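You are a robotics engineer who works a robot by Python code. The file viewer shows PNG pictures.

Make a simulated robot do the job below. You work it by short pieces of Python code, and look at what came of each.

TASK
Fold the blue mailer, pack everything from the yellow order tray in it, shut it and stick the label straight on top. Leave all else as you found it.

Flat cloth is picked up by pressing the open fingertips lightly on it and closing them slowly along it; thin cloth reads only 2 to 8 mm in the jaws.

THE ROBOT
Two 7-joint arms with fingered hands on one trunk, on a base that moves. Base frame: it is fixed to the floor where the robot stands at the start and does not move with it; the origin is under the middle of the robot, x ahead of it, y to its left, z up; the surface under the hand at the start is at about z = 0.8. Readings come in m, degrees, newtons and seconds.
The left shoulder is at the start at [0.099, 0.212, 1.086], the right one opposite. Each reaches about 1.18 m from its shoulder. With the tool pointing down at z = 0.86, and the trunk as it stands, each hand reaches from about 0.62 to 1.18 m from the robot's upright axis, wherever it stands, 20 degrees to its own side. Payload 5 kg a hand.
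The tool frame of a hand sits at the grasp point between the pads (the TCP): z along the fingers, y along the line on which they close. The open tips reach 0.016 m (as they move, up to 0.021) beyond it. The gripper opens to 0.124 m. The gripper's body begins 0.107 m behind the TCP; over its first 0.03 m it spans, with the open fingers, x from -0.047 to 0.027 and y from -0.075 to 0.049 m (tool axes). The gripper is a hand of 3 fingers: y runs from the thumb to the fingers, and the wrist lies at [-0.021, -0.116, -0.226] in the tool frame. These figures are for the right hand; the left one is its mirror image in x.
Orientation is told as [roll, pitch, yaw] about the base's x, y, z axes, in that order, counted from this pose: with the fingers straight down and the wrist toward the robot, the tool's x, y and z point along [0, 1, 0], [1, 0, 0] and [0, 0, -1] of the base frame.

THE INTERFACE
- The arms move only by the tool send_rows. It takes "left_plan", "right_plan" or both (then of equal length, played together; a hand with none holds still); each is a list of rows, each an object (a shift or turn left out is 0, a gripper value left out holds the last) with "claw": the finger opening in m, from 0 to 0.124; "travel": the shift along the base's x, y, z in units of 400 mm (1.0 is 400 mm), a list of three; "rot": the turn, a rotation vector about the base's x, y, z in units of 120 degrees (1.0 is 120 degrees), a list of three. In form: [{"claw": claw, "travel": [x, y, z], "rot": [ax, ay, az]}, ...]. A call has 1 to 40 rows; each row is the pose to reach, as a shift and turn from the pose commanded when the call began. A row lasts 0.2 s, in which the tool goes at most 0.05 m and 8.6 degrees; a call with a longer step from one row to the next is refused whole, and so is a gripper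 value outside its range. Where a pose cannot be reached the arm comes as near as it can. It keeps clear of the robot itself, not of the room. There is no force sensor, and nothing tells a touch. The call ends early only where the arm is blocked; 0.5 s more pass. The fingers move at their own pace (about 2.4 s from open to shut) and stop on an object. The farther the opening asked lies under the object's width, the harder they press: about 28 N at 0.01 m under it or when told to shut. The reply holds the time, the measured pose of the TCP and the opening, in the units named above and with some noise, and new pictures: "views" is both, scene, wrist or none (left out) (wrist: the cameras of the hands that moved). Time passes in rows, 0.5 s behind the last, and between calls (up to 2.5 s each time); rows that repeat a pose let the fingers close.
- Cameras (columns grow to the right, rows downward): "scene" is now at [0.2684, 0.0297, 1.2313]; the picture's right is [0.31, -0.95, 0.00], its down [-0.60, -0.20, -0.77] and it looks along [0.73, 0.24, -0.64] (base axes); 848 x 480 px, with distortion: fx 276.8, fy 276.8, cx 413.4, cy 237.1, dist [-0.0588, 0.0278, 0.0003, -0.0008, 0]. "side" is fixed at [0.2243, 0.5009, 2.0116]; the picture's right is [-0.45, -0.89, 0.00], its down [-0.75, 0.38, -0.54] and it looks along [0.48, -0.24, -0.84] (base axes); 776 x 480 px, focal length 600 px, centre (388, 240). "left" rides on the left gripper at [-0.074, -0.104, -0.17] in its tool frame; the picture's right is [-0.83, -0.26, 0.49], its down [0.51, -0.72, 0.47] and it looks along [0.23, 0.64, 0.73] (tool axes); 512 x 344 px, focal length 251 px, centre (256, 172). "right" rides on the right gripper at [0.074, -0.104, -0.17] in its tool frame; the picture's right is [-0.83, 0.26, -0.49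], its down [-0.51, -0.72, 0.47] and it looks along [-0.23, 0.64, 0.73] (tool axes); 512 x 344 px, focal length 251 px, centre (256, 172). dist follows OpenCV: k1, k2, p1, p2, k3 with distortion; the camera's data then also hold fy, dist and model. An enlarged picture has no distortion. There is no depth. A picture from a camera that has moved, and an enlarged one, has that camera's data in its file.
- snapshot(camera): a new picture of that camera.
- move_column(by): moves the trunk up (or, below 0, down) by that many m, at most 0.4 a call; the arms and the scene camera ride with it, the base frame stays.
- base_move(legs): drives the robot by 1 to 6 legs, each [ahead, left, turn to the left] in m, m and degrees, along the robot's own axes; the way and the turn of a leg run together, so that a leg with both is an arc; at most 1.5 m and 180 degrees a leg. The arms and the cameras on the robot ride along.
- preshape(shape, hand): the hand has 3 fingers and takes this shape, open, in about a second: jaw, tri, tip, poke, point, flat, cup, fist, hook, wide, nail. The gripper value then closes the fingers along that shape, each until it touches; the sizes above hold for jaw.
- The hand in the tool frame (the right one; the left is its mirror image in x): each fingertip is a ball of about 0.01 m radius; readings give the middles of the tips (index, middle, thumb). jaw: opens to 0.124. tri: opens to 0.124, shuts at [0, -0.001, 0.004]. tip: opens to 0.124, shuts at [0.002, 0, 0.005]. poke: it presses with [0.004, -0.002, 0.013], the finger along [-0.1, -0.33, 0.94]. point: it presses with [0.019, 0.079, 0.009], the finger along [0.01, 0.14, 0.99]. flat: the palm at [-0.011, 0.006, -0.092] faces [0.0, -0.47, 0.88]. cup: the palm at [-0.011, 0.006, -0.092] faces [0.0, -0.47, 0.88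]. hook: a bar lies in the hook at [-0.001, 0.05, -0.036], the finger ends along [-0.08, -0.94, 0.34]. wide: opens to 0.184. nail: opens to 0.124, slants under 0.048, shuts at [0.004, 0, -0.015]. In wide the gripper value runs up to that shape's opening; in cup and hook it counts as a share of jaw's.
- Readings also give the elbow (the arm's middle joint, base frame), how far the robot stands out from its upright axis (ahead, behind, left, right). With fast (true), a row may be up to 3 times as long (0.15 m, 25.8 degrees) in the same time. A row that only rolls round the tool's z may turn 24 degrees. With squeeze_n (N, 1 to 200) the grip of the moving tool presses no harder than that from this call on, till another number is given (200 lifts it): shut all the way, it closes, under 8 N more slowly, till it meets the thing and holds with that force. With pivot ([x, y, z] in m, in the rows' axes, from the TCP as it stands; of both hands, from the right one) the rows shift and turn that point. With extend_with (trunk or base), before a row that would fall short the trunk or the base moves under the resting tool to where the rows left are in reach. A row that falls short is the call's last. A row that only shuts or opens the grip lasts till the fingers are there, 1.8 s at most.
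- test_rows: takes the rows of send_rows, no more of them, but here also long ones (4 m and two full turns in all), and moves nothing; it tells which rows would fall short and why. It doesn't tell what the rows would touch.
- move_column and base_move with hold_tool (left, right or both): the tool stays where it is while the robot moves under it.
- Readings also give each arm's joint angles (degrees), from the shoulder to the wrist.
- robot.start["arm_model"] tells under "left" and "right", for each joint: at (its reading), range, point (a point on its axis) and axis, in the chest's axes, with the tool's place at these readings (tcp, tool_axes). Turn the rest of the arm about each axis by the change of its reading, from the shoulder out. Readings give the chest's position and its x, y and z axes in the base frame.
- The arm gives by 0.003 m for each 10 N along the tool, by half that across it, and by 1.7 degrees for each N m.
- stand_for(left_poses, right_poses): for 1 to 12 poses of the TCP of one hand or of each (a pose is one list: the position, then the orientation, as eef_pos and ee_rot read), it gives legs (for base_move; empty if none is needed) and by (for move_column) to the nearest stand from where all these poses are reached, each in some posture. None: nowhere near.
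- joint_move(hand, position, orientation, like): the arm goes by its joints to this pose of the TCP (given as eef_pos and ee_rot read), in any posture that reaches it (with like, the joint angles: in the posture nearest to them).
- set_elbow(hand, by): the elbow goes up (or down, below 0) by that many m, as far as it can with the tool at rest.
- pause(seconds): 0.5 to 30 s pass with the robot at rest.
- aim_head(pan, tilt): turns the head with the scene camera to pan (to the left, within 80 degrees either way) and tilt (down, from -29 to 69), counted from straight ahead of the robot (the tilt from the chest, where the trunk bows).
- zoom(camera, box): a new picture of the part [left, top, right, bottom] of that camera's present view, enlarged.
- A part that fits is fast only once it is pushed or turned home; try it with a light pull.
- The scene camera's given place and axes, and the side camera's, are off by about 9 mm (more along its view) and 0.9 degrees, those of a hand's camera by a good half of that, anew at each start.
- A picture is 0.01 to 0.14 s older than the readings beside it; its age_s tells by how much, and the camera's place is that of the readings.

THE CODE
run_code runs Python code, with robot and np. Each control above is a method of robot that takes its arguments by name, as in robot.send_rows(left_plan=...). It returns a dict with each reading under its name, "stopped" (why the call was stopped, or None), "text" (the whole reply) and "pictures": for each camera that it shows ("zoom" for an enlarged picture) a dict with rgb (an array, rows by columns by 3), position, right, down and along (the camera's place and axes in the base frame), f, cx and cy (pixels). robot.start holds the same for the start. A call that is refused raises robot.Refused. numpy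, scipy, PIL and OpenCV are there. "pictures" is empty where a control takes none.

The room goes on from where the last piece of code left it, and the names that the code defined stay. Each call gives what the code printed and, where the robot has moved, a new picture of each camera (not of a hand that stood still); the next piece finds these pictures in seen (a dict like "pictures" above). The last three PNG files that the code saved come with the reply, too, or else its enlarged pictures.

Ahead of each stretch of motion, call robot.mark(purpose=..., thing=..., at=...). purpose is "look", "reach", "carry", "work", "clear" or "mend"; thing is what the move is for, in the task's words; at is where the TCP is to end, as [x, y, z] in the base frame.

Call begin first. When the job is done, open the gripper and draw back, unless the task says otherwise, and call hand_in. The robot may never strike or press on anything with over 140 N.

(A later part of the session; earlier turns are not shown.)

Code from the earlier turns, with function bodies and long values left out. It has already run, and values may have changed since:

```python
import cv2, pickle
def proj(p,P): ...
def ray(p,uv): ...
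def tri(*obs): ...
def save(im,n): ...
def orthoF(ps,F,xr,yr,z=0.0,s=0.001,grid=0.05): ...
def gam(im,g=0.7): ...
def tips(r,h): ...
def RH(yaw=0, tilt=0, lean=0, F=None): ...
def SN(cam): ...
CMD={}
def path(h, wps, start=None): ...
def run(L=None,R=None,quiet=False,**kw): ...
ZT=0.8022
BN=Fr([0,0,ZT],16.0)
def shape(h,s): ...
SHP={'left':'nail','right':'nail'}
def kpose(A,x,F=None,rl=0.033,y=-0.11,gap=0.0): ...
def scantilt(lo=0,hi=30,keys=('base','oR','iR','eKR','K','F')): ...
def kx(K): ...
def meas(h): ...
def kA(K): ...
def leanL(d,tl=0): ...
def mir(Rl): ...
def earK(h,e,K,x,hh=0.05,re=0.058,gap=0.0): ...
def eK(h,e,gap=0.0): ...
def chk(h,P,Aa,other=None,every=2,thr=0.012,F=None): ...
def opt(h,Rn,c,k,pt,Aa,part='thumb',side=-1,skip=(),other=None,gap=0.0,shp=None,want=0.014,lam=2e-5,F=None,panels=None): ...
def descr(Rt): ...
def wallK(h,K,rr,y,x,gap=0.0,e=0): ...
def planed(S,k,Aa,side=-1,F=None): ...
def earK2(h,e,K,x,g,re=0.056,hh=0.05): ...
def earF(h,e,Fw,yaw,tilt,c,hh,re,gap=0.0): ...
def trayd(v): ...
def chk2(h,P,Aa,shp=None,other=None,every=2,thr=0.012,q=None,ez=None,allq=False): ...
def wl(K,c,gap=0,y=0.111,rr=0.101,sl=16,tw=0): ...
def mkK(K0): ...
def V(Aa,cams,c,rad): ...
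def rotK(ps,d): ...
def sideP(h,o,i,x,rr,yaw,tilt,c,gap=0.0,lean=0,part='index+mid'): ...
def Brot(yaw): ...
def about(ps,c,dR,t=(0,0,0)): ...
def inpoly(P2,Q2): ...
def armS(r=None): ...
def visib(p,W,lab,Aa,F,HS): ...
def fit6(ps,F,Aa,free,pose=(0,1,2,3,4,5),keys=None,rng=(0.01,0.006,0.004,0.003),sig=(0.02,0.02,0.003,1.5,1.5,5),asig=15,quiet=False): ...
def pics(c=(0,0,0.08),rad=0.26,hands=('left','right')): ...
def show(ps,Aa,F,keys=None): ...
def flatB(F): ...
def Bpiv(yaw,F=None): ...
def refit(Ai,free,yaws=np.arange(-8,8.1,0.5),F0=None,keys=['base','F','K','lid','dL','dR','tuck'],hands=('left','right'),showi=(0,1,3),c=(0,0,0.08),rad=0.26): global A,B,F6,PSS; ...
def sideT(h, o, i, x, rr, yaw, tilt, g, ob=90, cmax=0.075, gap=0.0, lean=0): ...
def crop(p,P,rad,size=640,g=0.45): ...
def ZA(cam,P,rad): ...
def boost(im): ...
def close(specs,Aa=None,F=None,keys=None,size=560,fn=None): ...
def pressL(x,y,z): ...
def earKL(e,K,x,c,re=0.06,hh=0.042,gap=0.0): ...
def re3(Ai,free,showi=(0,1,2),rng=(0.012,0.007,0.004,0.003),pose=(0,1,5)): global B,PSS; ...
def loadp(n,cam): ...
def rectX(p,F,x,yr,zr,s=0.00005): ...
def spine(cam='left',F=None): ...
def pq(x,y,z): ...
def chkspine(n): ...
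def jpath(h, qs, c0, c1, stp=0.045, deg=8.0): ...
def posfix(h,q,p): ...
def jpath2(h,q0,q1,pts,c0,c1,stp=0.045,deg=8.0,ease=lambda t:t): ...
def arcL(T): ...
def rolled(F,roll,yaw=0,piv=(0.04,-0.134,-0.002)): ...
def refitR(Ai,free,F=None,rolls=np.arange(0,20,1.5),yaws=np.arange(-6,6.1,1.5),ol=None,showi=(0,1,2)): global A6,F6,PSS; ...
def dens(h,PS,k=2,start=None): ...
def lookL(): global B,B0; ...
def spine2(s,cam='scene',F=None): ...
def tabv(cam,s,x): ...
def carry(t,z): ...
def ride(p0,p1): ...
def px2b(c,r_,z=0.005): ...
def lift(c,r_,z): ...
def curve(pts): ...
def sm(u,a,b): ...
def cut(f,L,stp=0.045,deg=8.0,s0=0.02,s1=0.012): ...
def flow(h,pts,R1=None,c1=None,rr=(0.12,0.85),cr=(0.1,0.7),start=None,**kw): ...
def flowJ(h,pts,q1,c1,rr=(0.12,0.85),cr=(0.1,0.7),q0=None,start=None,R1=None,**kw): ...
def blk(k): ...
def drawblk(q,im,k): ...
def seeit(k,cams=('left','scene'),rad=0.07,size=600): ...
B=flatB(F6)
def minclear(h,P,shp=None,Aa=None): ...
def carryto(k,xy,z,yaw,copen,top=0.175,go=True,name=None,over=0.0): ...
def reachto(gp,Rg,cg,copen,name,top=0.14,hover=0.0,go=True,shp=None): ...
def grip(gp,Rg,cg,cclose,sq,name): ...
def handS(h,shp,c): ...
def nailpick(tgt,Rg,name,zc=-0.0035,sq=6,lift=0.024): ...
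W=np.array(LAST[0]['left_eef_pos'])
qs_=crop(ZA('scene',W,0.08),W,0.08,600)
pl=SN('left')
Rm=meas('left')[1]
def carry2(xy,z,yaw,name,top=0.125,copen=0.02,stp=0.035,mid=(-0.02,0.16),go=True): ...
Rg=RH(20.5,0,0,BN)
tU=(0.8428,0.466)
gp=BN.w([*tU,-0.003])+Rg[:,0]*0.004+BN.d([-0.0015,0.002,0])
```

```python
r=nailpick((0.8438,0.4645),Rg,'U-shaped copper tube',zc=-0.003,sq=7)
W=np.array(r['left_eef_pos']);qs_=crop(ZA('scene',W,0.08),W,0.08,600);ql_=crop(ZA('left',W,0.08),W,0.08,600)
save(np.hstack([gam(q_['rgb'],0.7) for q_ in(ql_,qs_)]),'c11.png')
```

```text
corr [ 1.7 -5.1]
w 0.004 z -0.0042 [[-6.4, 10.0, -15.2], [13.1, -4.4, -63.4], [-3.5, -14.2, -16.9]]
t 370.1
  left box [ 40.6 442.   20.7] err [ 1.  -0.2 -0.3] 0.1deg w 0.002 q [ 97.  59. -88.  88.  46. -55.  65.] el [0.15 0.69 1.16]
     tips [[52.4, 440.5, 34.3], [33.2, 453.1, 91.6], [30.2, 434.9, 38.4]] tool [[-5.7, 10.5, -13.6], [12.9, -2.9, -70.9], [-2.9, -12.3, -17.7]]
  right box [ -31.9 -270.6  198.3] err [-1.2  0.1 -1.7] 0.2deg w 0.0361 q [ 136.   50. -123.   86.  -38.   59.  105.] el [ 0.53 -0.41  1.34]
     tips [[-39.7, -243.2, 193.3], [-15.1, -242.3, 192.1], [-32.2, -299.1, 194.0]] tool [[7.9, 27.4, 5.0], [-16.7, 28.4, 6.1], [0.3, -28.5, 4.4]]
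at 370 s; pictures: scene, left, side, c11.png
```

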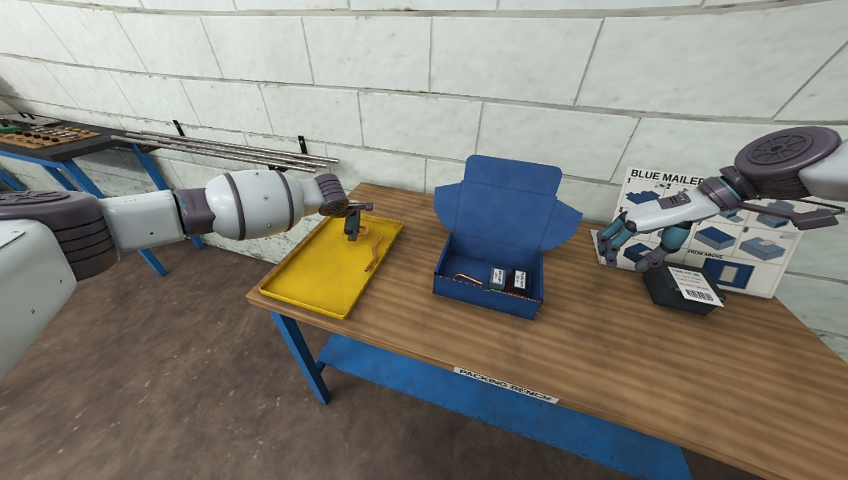

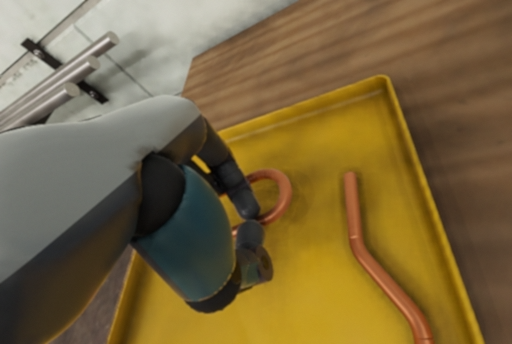

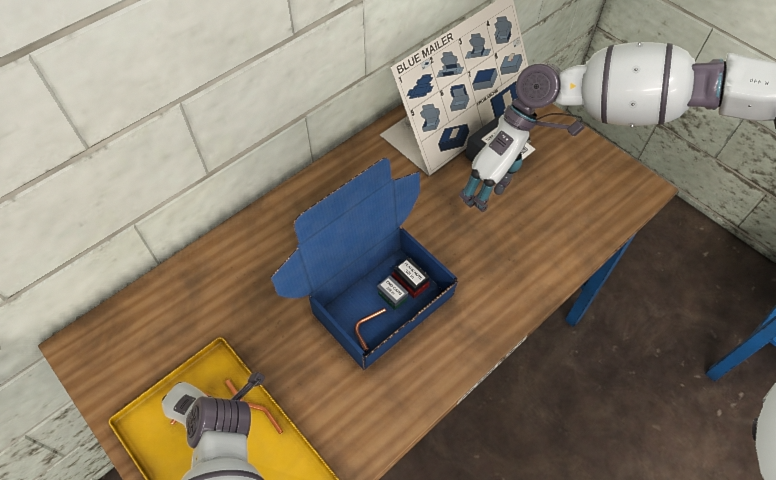

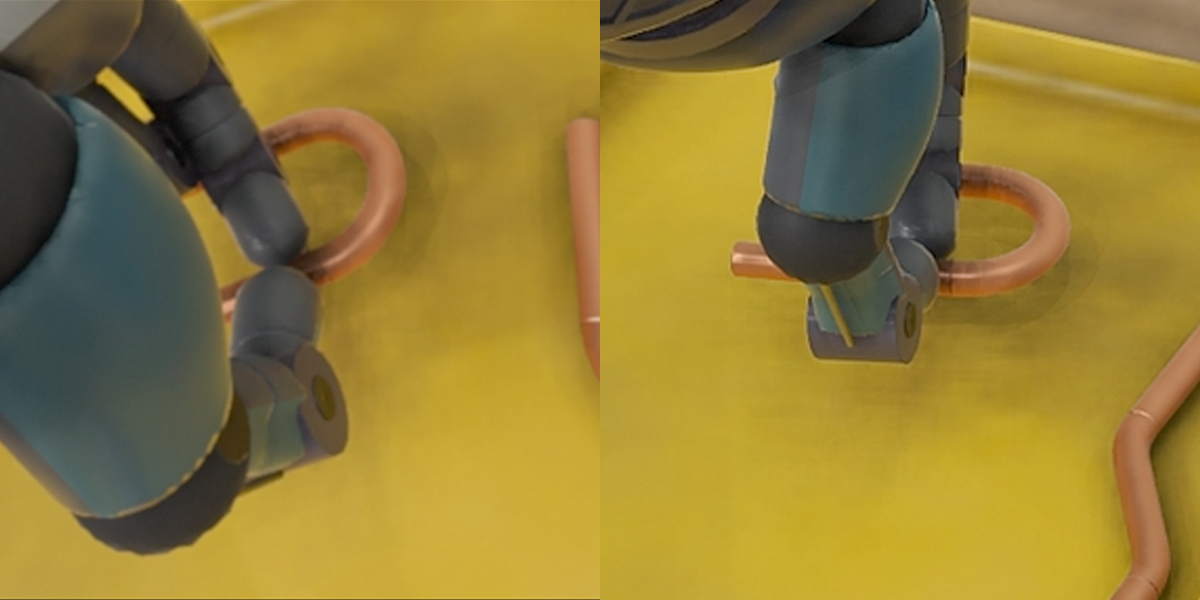

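```python
ps_=SN('side')
for uv in((385,310),(357,325),(366,347)):
    o,d=ray(ps_,uv);X=o+d*(ZT+0.005-o[2])/d[2];print(np.round(B.l(X),4))
P=carry2((0.025,0.056),0.004,-5,'U-shaped copper tube: into the mailer',mid=(-0.02,0.2))
close([('left',(0.02,0.05,0.01),0.08),('side',(0,0.05,0.02),0.13)],None,B,size=600)
```

```text
[-0.012   0.0098  0.005 ]
[0.0017 0.0801 0.005 ]
[-0.0506  0.0987  0.005 ]
19 clear -3.9 index2-K 19 [[-7, 188, 128], [-4, 155, 129], [4, 123, 130], [14, 91, 127], [23, 63, 112], [25, 56, 81], [25, 56, 48], [25, 56, 25], [25, 56, 11], [25, 56, 4]]
v93.png
at 370 s; pictures: v93.png
```

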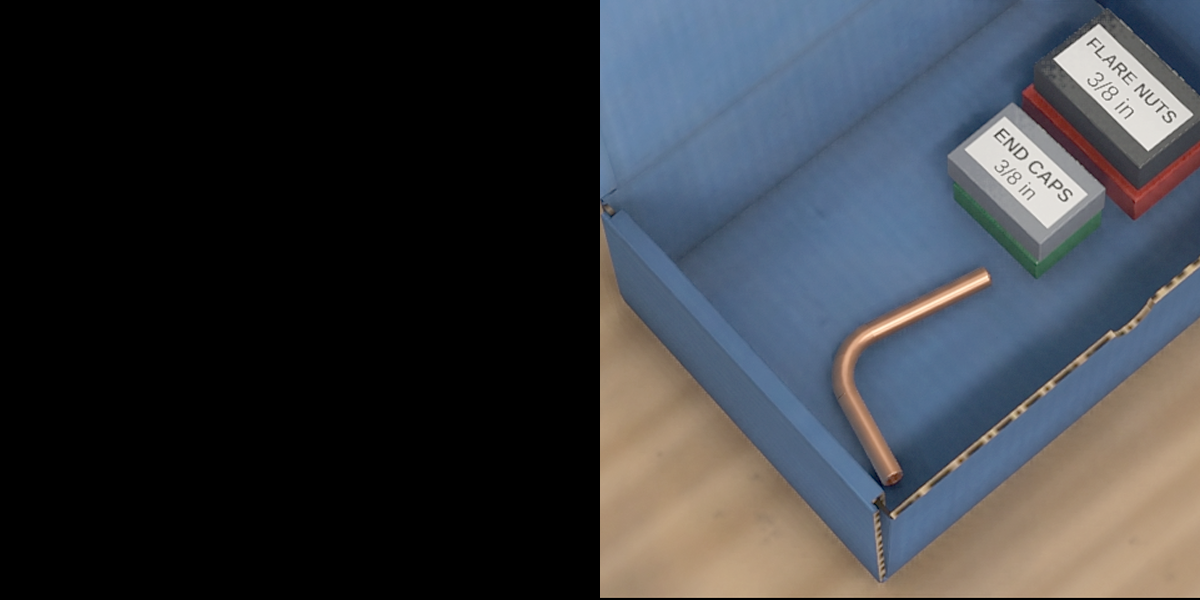

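```python
P=carry2((0.017,0.054),0.005,-12,'U-shaped copper tube: into the mailer',mid=(-0.02,0.2))
close([('left',(0.02,0.05,0.01),0.08),('side',(0,0.05,0.02),0.13)],None,B,size=600)
```

```text
19 clear 5.7 index2-K 19 [[-9, 188, 128], [-7, 155, 129], [0, 123, 130], [8, 91, 127], [15, 62, 113], [17, 54, 82], [17, 54, 49], [17, 54, 26], [17, 54, 12], [17, 54, 5]]
t 374.3
  left box [18.3 52.5  4.4] err [ 1.3 -1.5 -0.6] 0.2deg w 0.0014 q [ 98.  36. -92.  95.  42. -57.  60.] el [0.31 0.59 1.12]
     tips [[27.4, 44.8, 18.0], [18.3, 66.0, 75.3], [5.7, 52.3, 22.1]] tool [[-5.7, 10.5, -13.6], [12.9, -2.9, -70.9], [-2.9, -12.3, -17.7]]
  right box [ -31.7 -270.6  198.3] err [-1.1  0.1 -1.7] 0.3deg w 0.0361 q [ 136.   51. -123.   86.  -39.   59.  105.] el [ 0.53 -0.41  1.34]
     tips [[-39.6, -243.2, 193.2], [-15.0, -242.2, 192.0], [-32.1, -299.1, 194.0]] tool [[7.9, 27.4, 5.0], [-16.7, 28.4, 6.1], [0.3, -28.5, 4.4]]
v94.png
at 374 s; pictures: scene, left, side, v94.png
```

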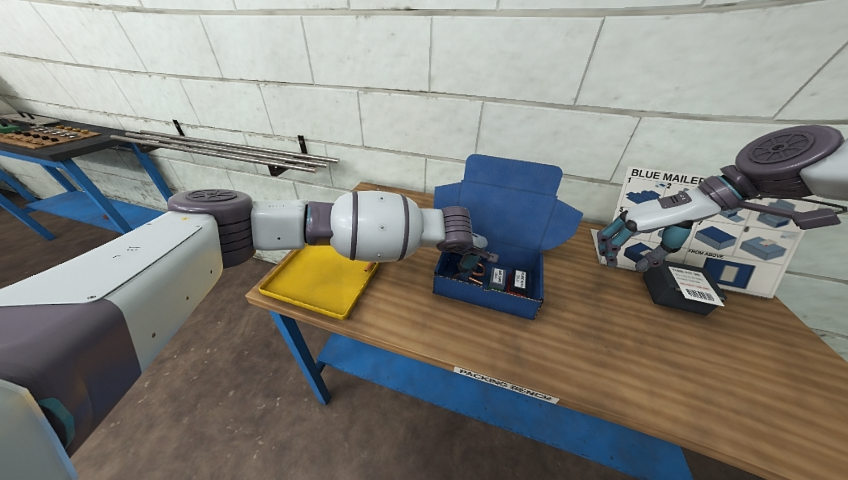

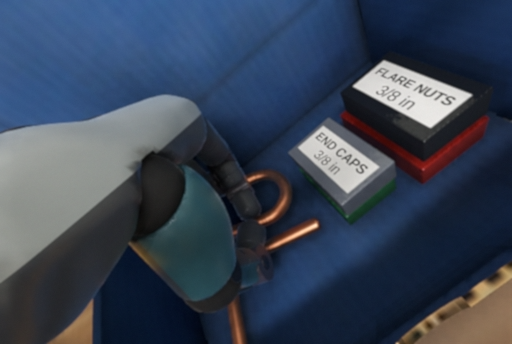

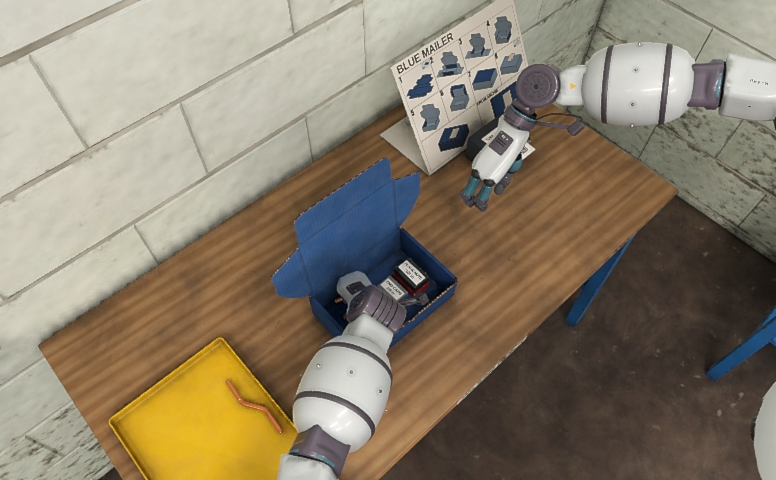

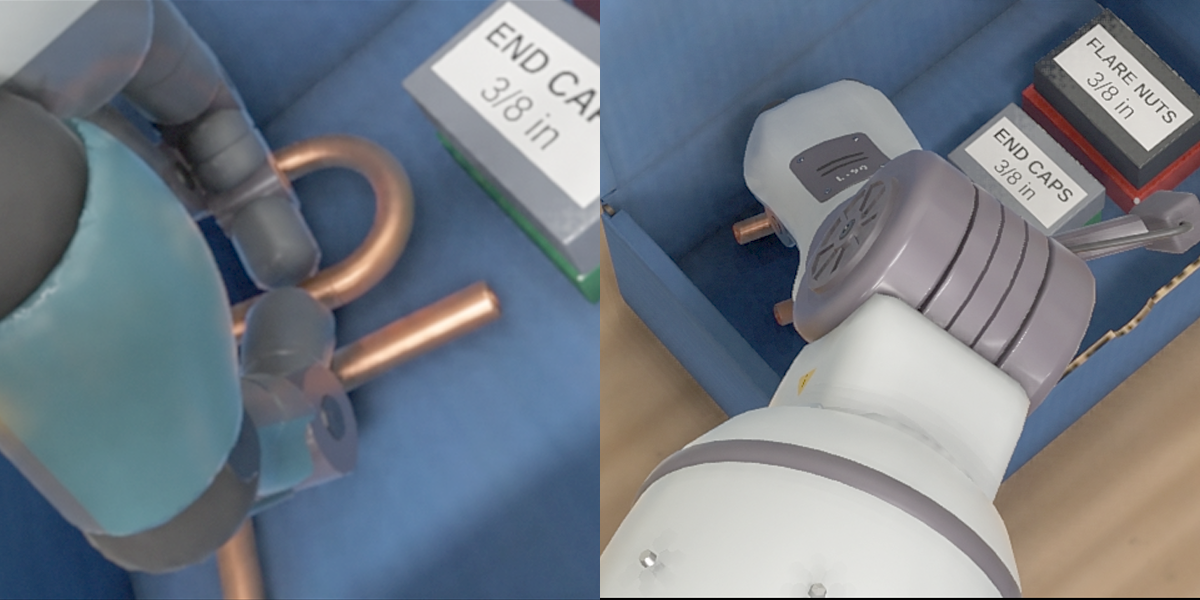

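```python
Rg=RH(-58,0,0,BN);tS=(0.806,0.3795);gp=BN.w([*tS,-0.003])+Rg[:,0]*0.004
P=reachto(gp,Rg,0.018,0.019,'offset copper tube in the yellow tray',hover=0.03,top=0.125)
m=meas('left');pz=ZA('scene',m[0]+[0,0,0.0],0.07)
def toolplane(p,m,x=-0.004,yr=(-0.07,0.07),zr=(-0.07,0.04),s=0.00015):
    ys=np.arange(yr[0],yr[1],s);zs=np.arange(zr[0],zr[1],s);Z_,Y_=np.meshgrid(zs,ys,indexing='ij')
    uv=proj(p,np.stack([np.full(Z_.size,x),Y_.ravel(),Z_.ravel()],1)@m[1].T+m[0]).astype(np.float32)
    im=cv2.remap(gam(p['rgb'],0.6),uv[:,0].reshape(Z_.shape)-.5,uv[:,1].reshape(Z_.shape)-.5,cv2.INTER_CUBIC)
    for v in np.arange(-0.07,0.071,0.01):
        k=int((v-yr[0])/s);cv2.line(im,(k,0),(k,im.shape[0]),(255,255,255),1) if abs(round(v*100))%2==0 else None;cv2.putText(im,'%d'%round(v*1000),(k+2,12),0,0.4,(0,0,255),1)
        k=int((v-zr[0])/s);cv2.line(im,(0,k),(im.shape[1],k),(255,255,255),1) if abs(round(v*100))%2==0 else None;cv2.putText(im,'%d'%round(v*1000),(2,k-2),0,0.4,(0,0,255),1)
    return im
W=m[0];save(toolplane(pz,m),'c12.png');seeit('S',('left','scene','side'),rad=0.1)
```

```text
12 clear 8.8 index2-K 0
t 378.5
  left box [ 12.1 357.8  28. ] err [2.4 0.6 1. ] 0.3deg w 0.018 q [ 96.  56. -83.  77. 110. -50. -50.] el [0.17 0.68 1.15]
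     tips [[18.1, 337.8, 42.4], [20.1, 368.6, 85.3], [-1.1, 373.0, 44.8]] tool [[-5.8, 20.1, -14.3], [12.5, -4.5, -57.3], [-2.9, -19.8, -16.9]]
  right box [ -31.4 -270.4  198.3] err [-0.7  0.2 -1.7] 0.3deg w 0.0361 q [ 136.   51. -123.   86.  -39.   59.  105.] el [ 0.53 -0.41  1.35]
     tips [[-39.3, -243.0, 193.2], [-14.7, -242.1, 192.0], [-31.8, -299.0, 194.0]] tool [[7.9, 27.4, 5.0], [-16.7, 28.4, 6.1], [0.3, -28.5, 4.4]]
v95.png
at 378 s; pictures: scene, left, side, c12.png, v95.png
```

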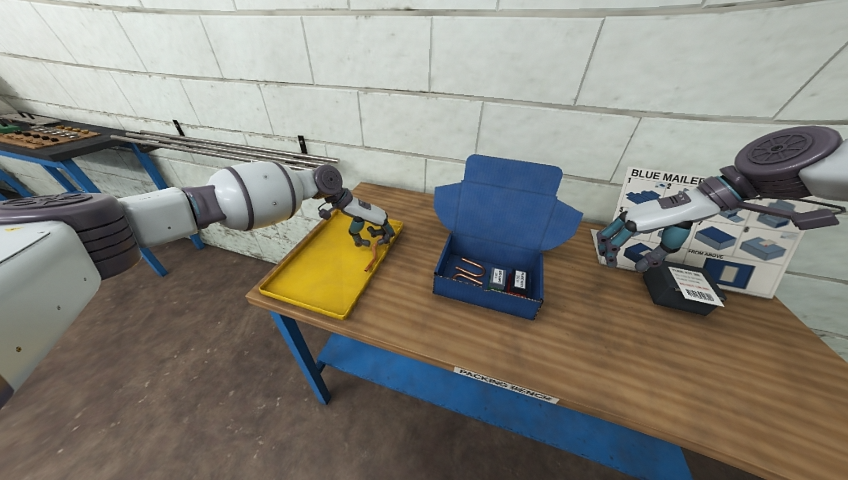

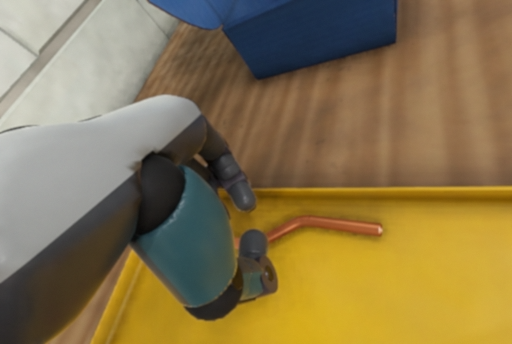

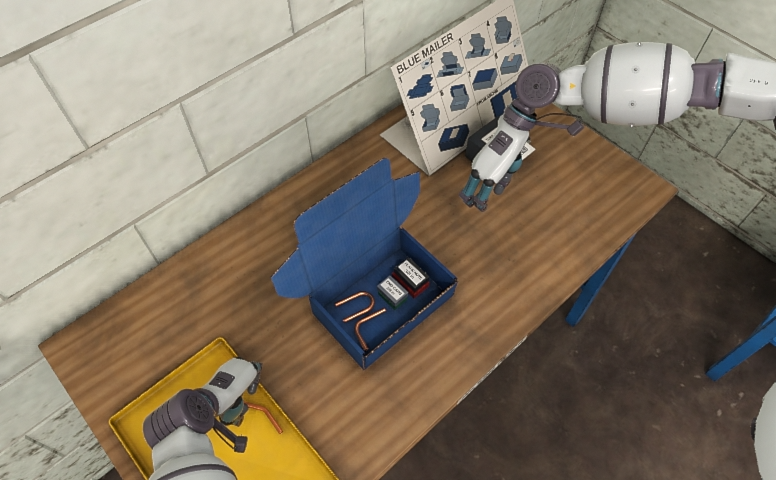

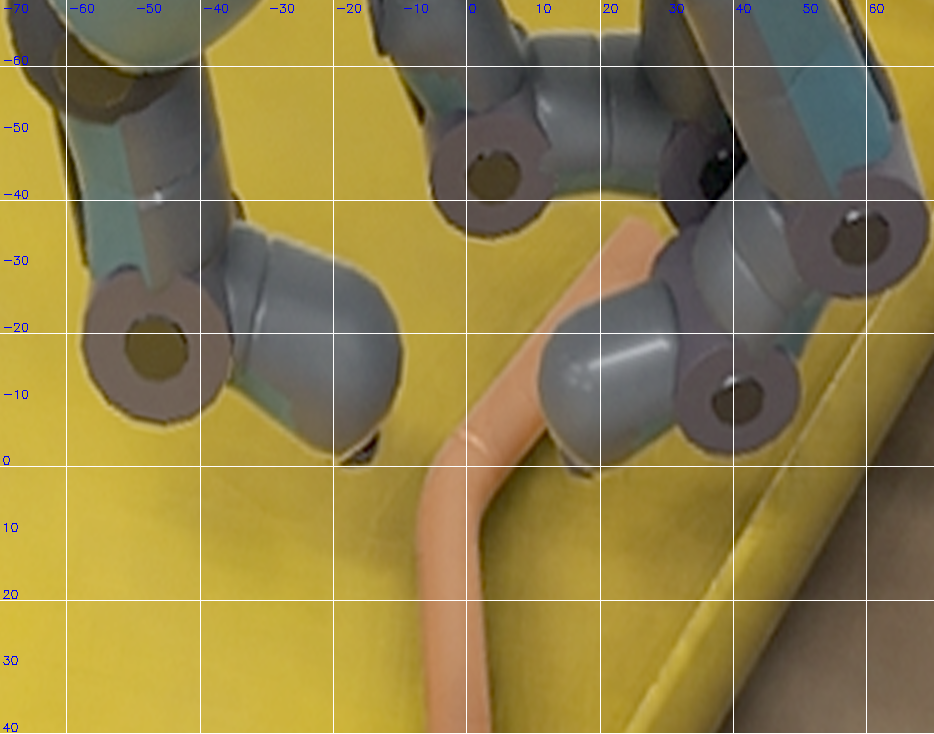

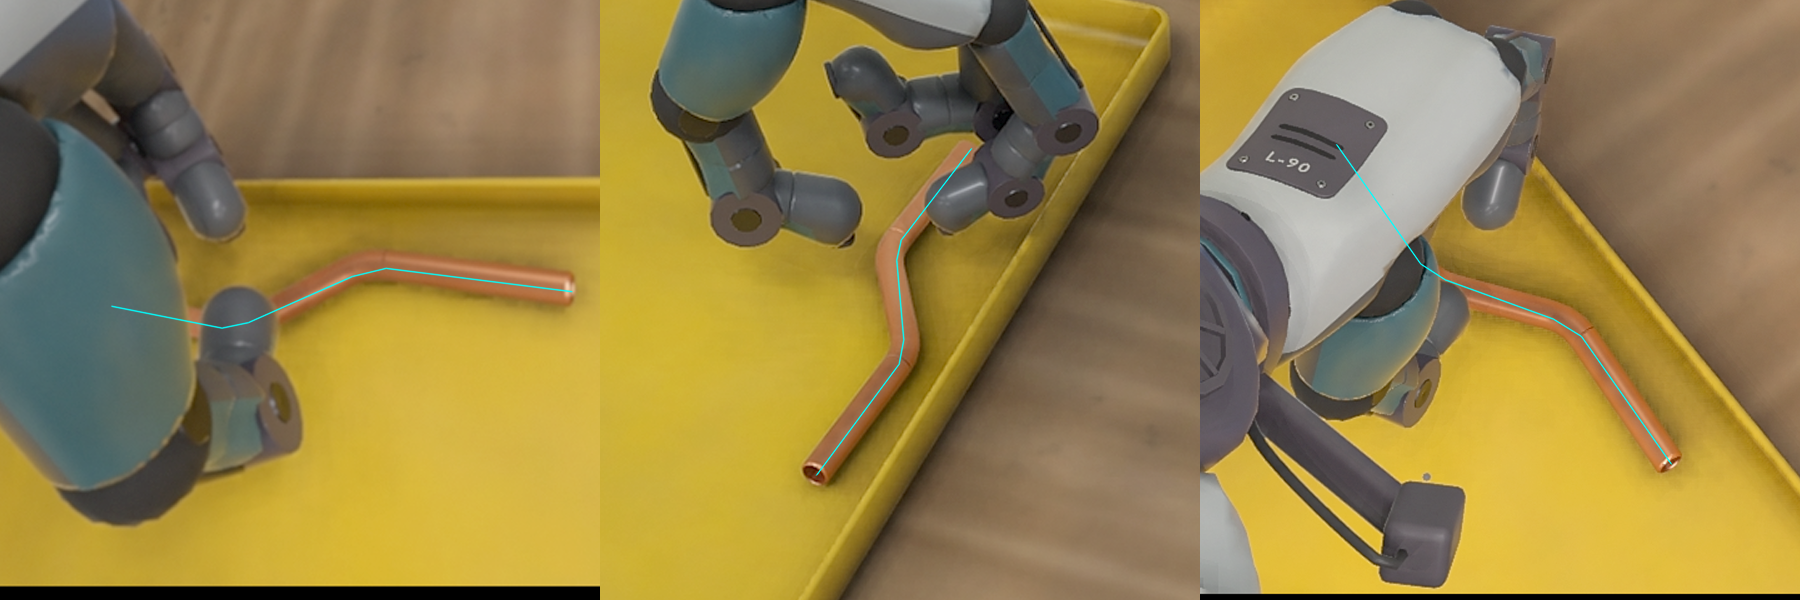

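```python
Rg=RH(-61.6,0,0,BN);gp=BN.w([0.8045,0.3788,0.016])-Rg[:,1]*0.0015+BN.d([-0.002,-0.0005,0])
robot.mark(purpose='reach',thing='offset copper tube in the yellow tray',at=[float(v) for v in gp])
run(L=path('left',[(gp+[0,0,0.04],Rg,0.018,0.03)]),quiet=True)
shape('left','jaw');SHP['left']='jaw'
r=run(L=[[gp+[0,0,0.04],Rg,0.018]]+path('left',[(gp+[0,0,0.022],Rg,0.018,0.01)],start=[gp+[0,0,0.04],Rg,0.018]))
print(np.round(BN.l(tips(r,'left')),4));seeit('S',('left','scene','side'),rad=0.06)
```

```text
left jaw None 0.114 [[-8.3, 69.3, 4.2], [16.9, 65.1, 5.1], [-1.1, -70.1, 3.5]]
t 383.1
  left box [  5.4 354.9  38.5] err [ 3.3 -0.2  0.5] 0.3deg w 0.0196 q [ 96.  57. -83.  78. 111. -52. -53.] el [0.17 0.68 1.16]
     tips [[7.2, 333.9, 33.2], [27.9, 346.9, 34.1], [-4.1, 372.1, 35.8]] tool [[-8.7, 19.2, 5.3], [15.7, 18.0, 4.5], [0.1, -19.6, 2.7]]
  right box [ -31.7 -270.6  198.3] err [-1.1  0.1 -1.7] 0.3deg w 0.0361 q [ 136.   51. -123.   86.  -39.   59.  105.] el [ 0.53 -0.41  1.35]
     tips [[-39.6, -243.2, 193.2], [-15.0, -242.2, 192.0], [-32.1, -299.1, 194.0]] tool [[7.9, 27.4, 5.0], [-16.7, 28.4, 6.1], [0.3, -28.5, 4.4]]
[[0.8067 0.3584 0.0332]
 [0.8275 0.3711 0.0341]
 [0.7957 0.3966 0.0358]]
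v96.png
at 383 s; pictures: scene, left, side, v96.png
```

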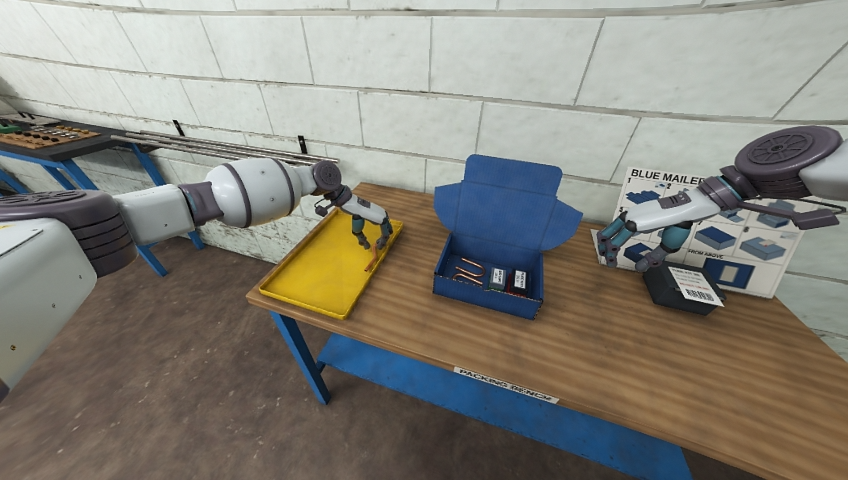

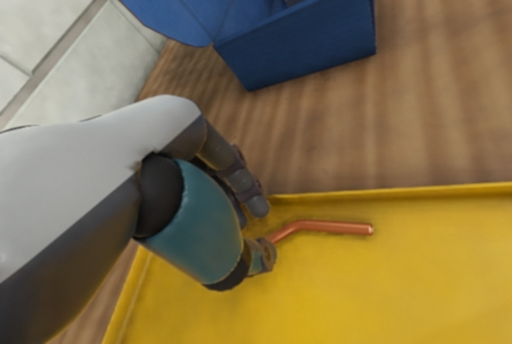

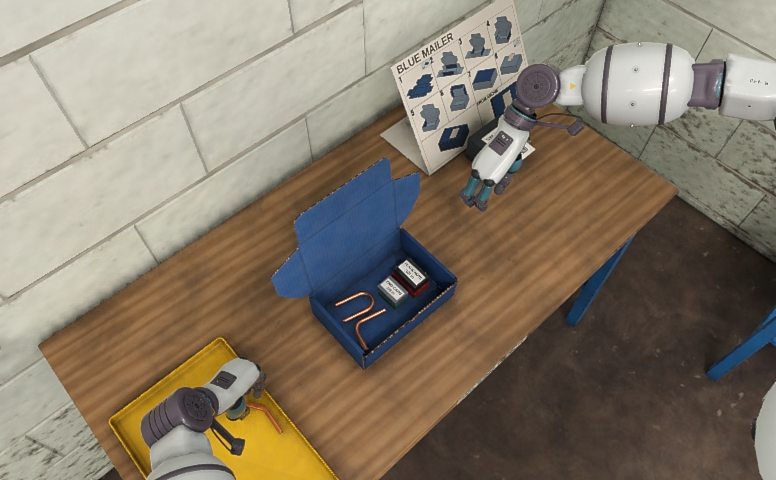

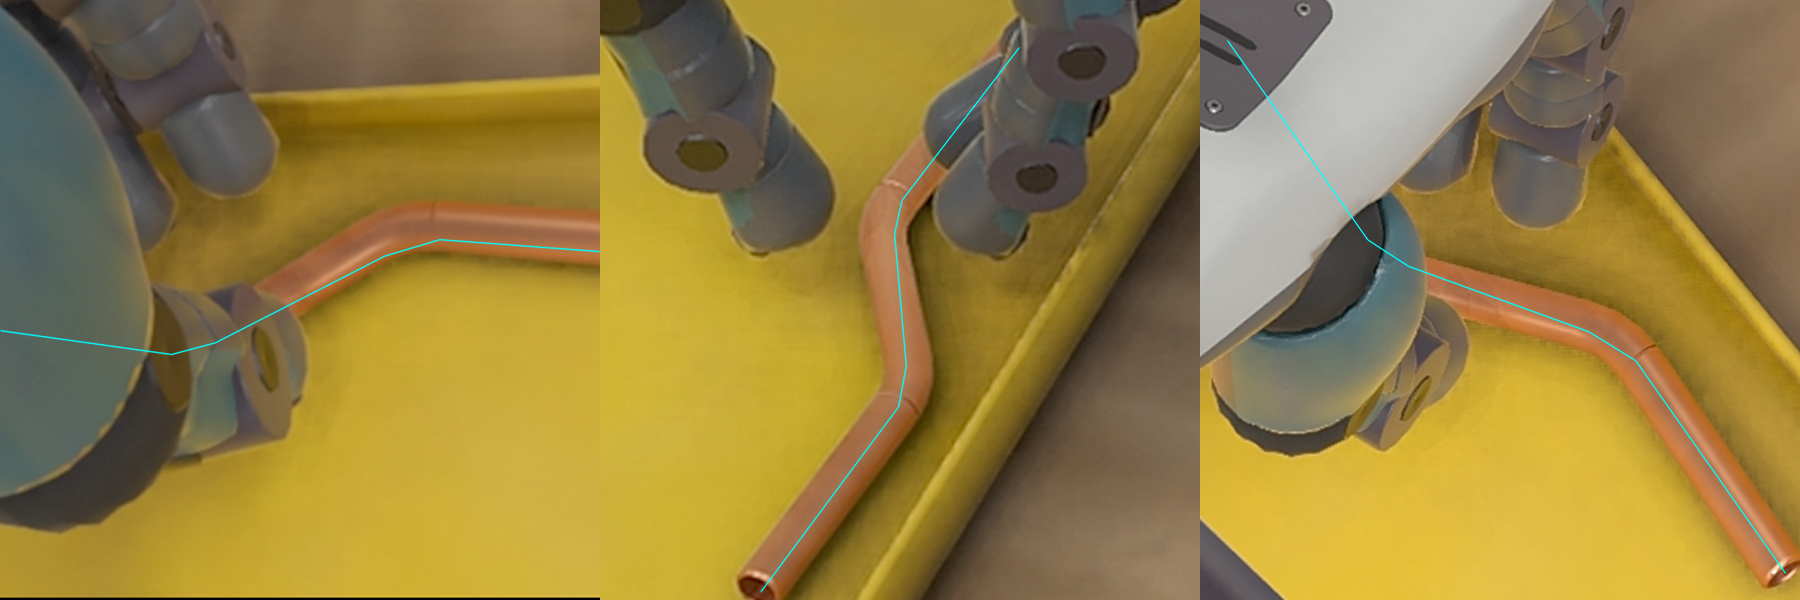

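```python
Rg=RH(-61.6,-2.5,0,BN);p=gp+BN.d([-0.0012,0.0012,0]);p[2]=ZT+0.0145
robot.mark(purpose='reach',thing='offset copper tube in the yellow tray',at=[float(v) for v in p])
r=run(L=path('left',[(p+[0,0,0.008],Rg,0.018,0.01),(p,Rg,0.018,0.004)])+[[p,Rg,0.0]],squeeze_n=6)
robot.mark(purpose='carry',thing='offset copper tube',at=[float(v) for v in p+[0,0,0.028]])
r=run(L=path('left',[(p+[0,0,0.028],Rg,0.0,0.007)]))
W=np.array(r['left_eef_pos']);qs_=crop(ZA('scene',W,0.1),W,0.1,600);ql_=crop(ZA('left',W,0.1),W,0.1,600);qd_=crop(ZA('side',W,0.1),W,0.1,600)
save(np.hstack([gam(q_['rgb'],0.7) for q_ in(ql_,qs_,qd_)]),'c13.png')
```

```text
t 385.5
  left box [  4.5 354.6  18.1] err [ 3.6 -1.7  3.6] 0.3deg w 0.0013 q [ 96.  55. -84.  76. 109. -53. -53.] el [0.18 0.68 1.15]
     tips [[2.3, 340.7, 12.9], [22.3, 355.5, 12.3], [-1.5, 365.9, 15.6]] tool [[-8.6, 11.3, 4.8], [16.1, 8.0, 5.5], [0.2, -12.7, 3.0]]
  right box [ -33.5 -270.5  199.3] err [-2.8  0.2 -0.7] 0.2deg w 0.0361 q [ 136.   51. -123.   86.  -39.   59.  105.] el [ 0.53 -0.41  1.35]
     tips [[-41.4, -243.1, 194.3], [-16.8, -242.1, 193.1], [-33.8, -299.0, 195.0]] tool [[7.9, 27.4, 5.0], [-16.7, 28.4, 6.1], [0.3, -28.5, 4.4]]
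t 386.8
  left box [  3.4 356.3  42.2] err [ 2.5  0.  -0.3] 0.2deg w 0.0006 q [ 97.  56. -83.  78. 108. -55. -51.] el [0.17 0.68 1.16]
     tips [[-0.7, 345.4, 38.2], [19.4, 360.1, 37.9], [-0.3, 362.8, 40.6]] tool [[-8.9, 7.7, 3.6], [15.8, 4.6, 4.2], [-0.1, -7.4, 1.9]]
  right box [ -33.  -270.1  199.3] err [-2.3  0.6 -0.7] 0.2deg w 0.0361 q [ 136.   51. -123.   86.  -39.   59.  105.] el [ 0.53 -0.41  1.35]
     tips [[-40.8, -242.7, 194.3], [-16.2, -241.8, 193.1], [-33.3, -298.6, 195.0]] tool [[7.9, 27.4, 5.0], [-16.7, 28.4, 6.1], [0.3, -28.5, 4.4]]
at 387 s; pictures: scene, left, side, c13.png
```

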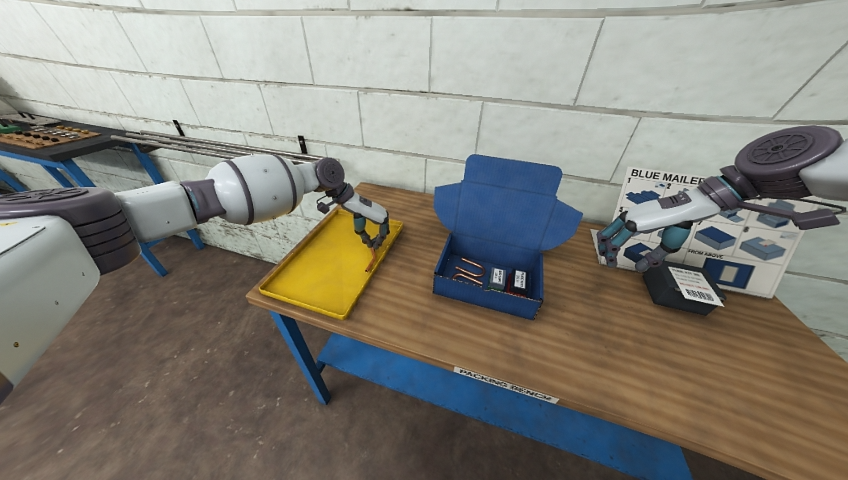

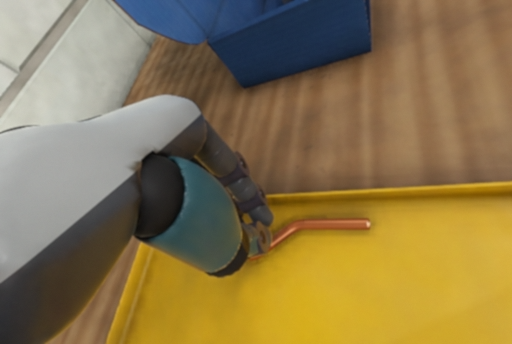

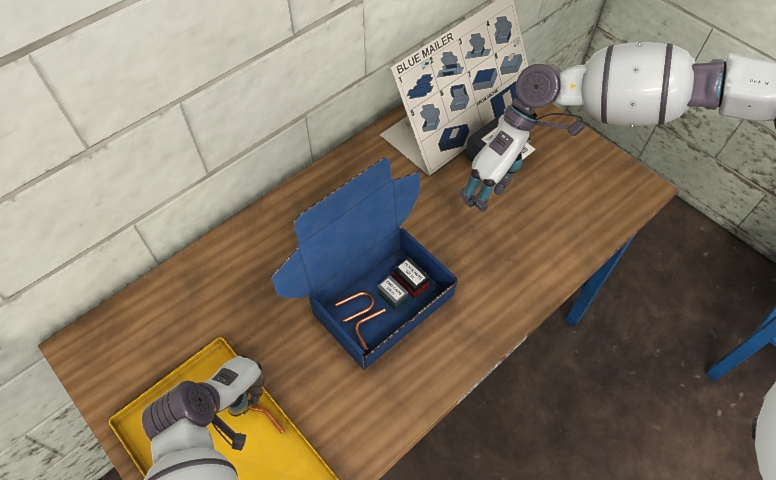

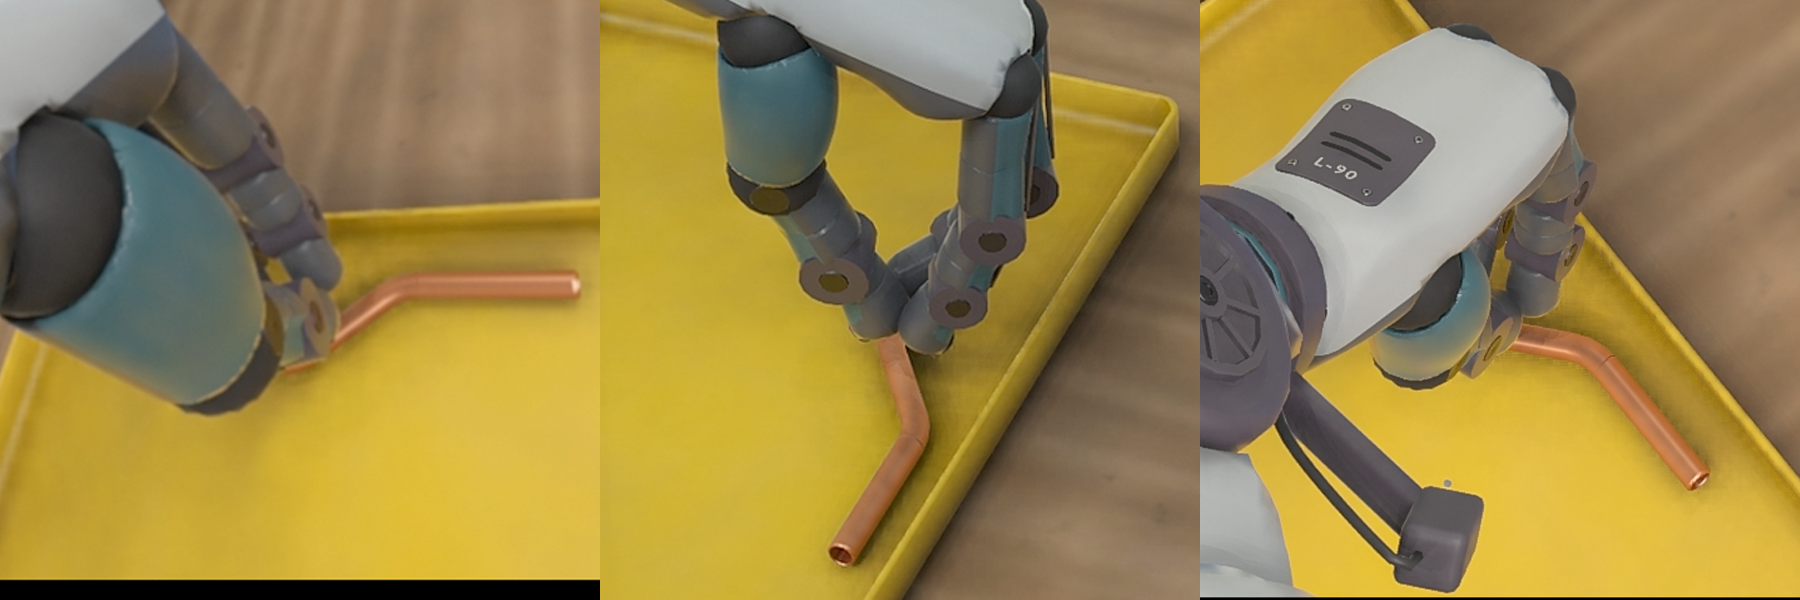

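```python
def onb(p,uv,z=0.006):
    o,d=ray(p,uv);return BN.l(o+d*(ZT+z-o[2])/d[2])
for a,b in(((242,555),(497,480)),((315,437),(410,358))):
    X,e=tri((qs_,a),(qd_,b));print(np.round(BN.l(X),4),e,np.round(onb(qs_,a),4),np.round(onb(qd_,b),4))
print(np.round(onb(qs_,(293,345)),4),np.round(onb(qd_,(325,338)),4))
```

```text
[0.7227 0.3662 0.0048] [0.0003960673991830169, 0.0003960673991829358] [0.7213 0.3658 0.006 ] [0.7226 0.366  0.006 ]
[0.7731 0.3638 0.0118] [0.00031576807534471323, 0.00031576807534469437] [0.7782 0.367  0.006 ] [0.7754 0.3633 0.006 ]
[0.8178 0.394  0.006 ] [0.8004 0.3807 0.006 ]
at 387 s; pictures: none, as the robot has not moved
```

```python
Rg=RH(-58,0,0,BN);p=BN.w([0.8035,0.382,0.0205])+BN.d([-0.0025,0.0005,0])
p2=p-Rg[:,1]*0.034
robot.mark(purpose='mend',thing='offset copper tube: push it off the rim',at=[float(v) for v in p2])
run(L=[[CMD['left'][0],CMD['left'][1],0.022]],quiet=True)
r=run(L=path('left',[(p+[0,0,0.008],Rg,0.022,0.014),(p,Rg,0.022,0.008),(p2,Rg,0.022,0.009),(p2+Rg[:,1]*0.004+[0,0,0.012],Rg,0.022,0.014),(p2+Rg[:,1]*0.005+[0,0,0.036],Rg,0.022,0.025)]))
shape('left','nail');SHP['left']='nail'
W=BN.w([0.79,0.405,0.006]);qs_=crop(ZA('scene',W,0.1),W,0.1,600);ql_=crop(ZA('left',W,0.1),W,0.1,600);qd_=crop(ZA('side',W,0.1),W,0.1,600)
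save(np.hstack([orthoF(q_,BN,(0.68,0.90),(0.33,0.47),z=0.006,s=0.00033,grid=0.01) for q_ in(qs_,qd_)]),'c14.png')
```

```text
t 390.1
  left box [-10.9 382.6  56.2] err [ 3.4  0.2 -0.3] 0.2deg w 0.0217 q [ 98.  61. -83.  81. 110. -52. -50.] el [0.14 0.69 1.17]
     tips [[-7.5, 361.1, 51.6], [14.4, 373.5, 50.7], [-23.4, 401.5, 53.6]] tool [[-8.7, 20.0, 4.5], [16.4, 21.3, 5.5], [-0.4, -22.6, 2.6]]
  right box [ -33.8 -269.6  199. ] err [-3.1  1.1 -1. ] 0.2deg w 0.0361 q [ 136.   51. -123.   86.  -39.   59.  105.] el [ 0.53 -0.41  1.34]
     tips [[-41.6, -242.2, 194.0], [-17.0, -241.2, 192.8], [-34.1, -298.1, 194.7]] tool [[7.9, 27.4, 5.0], [-16.7, 28.4, 6.1], [0.3, -28.5, 4.4]]
left nail None 0.1206 [[-0.2, 69.4, 3.3], [12.8, -3.3, -54.2], [-0.1, -72.1, 2.1]]
at 391 s; pictures: scene, left, side, c14.png
```

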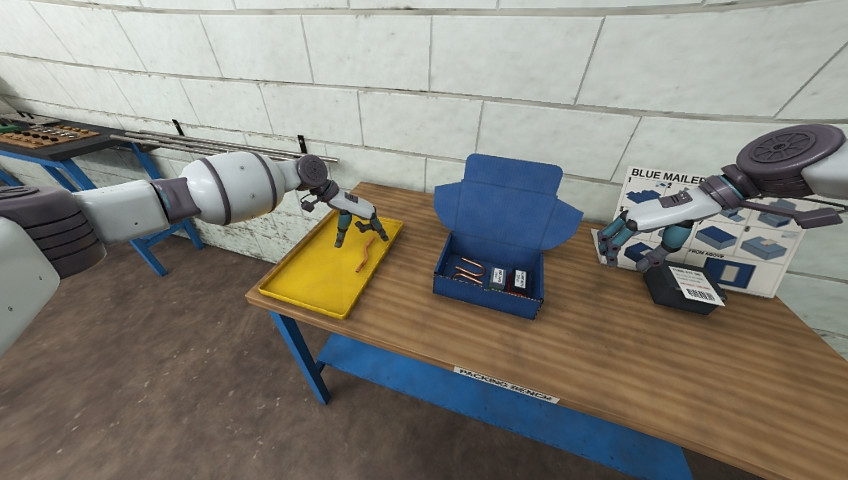

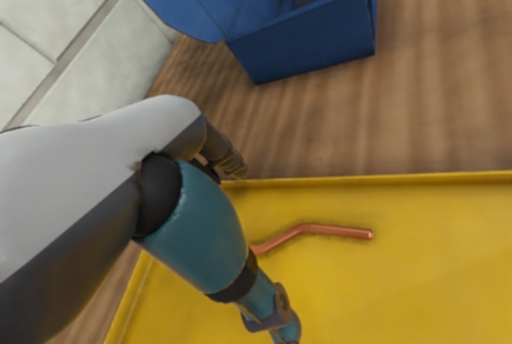

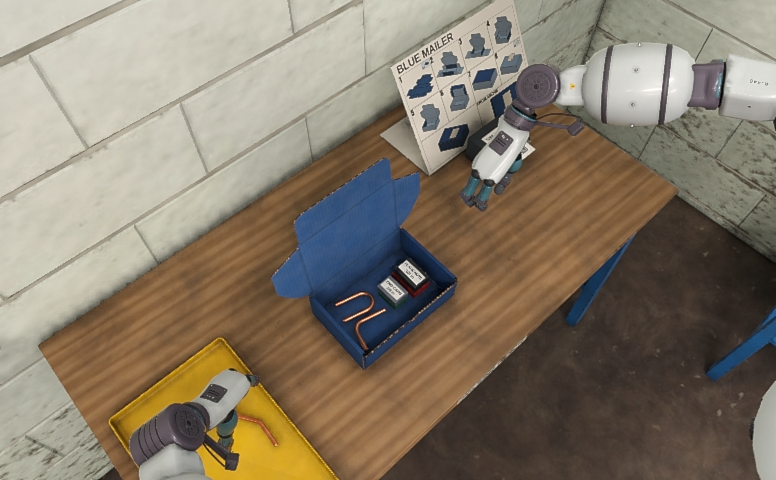

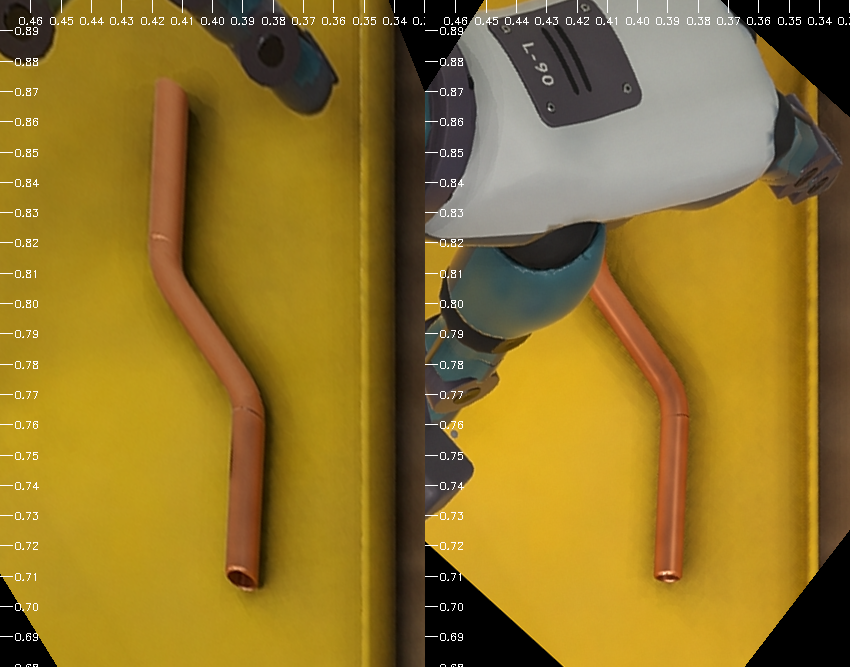

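```python
Rg=RH(-57,0,0,BN);tS=(0.790,0.4012);hp=BN.w([*tS,0.026])+Rg[:,0]*0.004+BN.d([-0.003,0,0])
robot.mark(purpose='reach',thing='offset copper tube in the yellow tray',at=[float(v) for v in hp-[0,0,0.029]])
p0=CMD['left'][0]
r=run(L=path('left',[(p0+[0,0,-0.004],Rg,0.06,0.002),(hp+[0,0,0.012],Rg,0.02,0.004),(hp,Rg,0.02,0.006)]),quiet=True);print(r['left_gripper_width'])
if r['left_gripper_width']>0.024: r=run(L=[[hp,Rg,0.02]],quiet=True);print(r['left_gripper_width'])
r=nailpick(tS,Rg,'offset copper tube',zc=-0.003,sq=7,lift=0.032)
W=np.array(r['left_eef_pos']);qs_=crop(ZA('scene',W,0.1),W,0.1,600);ql_=crop(ZA('left',W,0.1),W,0.1,600);qd_=crop(ZA('side',W,0.1),W,0.1,600)
save(np.hstack([gam(q_['rgb'],0.7) for q_ in(ql_,qs_,qd_)]),'c15.png')
```

```text
0.0708
0.0427
corr [11.9 -9. ]
w 0.0045 z -0.004 [[-5.5, 10.3, -15.4], [12.6, -1.4, -71.6], [-3.5, -14.6, -16.7]]
t 397.8
  left box [  1.3 365.3  27.3] err [ 1.8 -1.6 -1.7] 0.1deg w 0.0026 q [ 97.  58. -84.  79. 110. -50. -49.] el [0.16 0.69 1.16]
     tips [[1.9, 353.0, 40.8], [10.9, 373.4, 98.9], [-8.3, 374.2, 44.3]] tool [[-6.3, 10.6, -13.5], [12.6, -1.4, -71.6], [-3.0, -12.7, -17.0]]
  right box [ -33.3 -269.6  198.8] err [-2.7  1.1 -1.2] 0.2deg w 0.0361 q [ 136.   51. -123.   86.  -39.   59.  105.] el [ 0.53 -0.41  1.34]
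     tips [[-41.2, -242.2, 193.8], [-16.6, -241.2, 192.6], [-33.7, -298.1, 194.5]] tool [[7.9, 27.4, 5.0], [-16.7, 28.4, 6.1], [0.3, -28.5, 4.4]]
at 398 s; pictures: scene, left, side, c15.png
```

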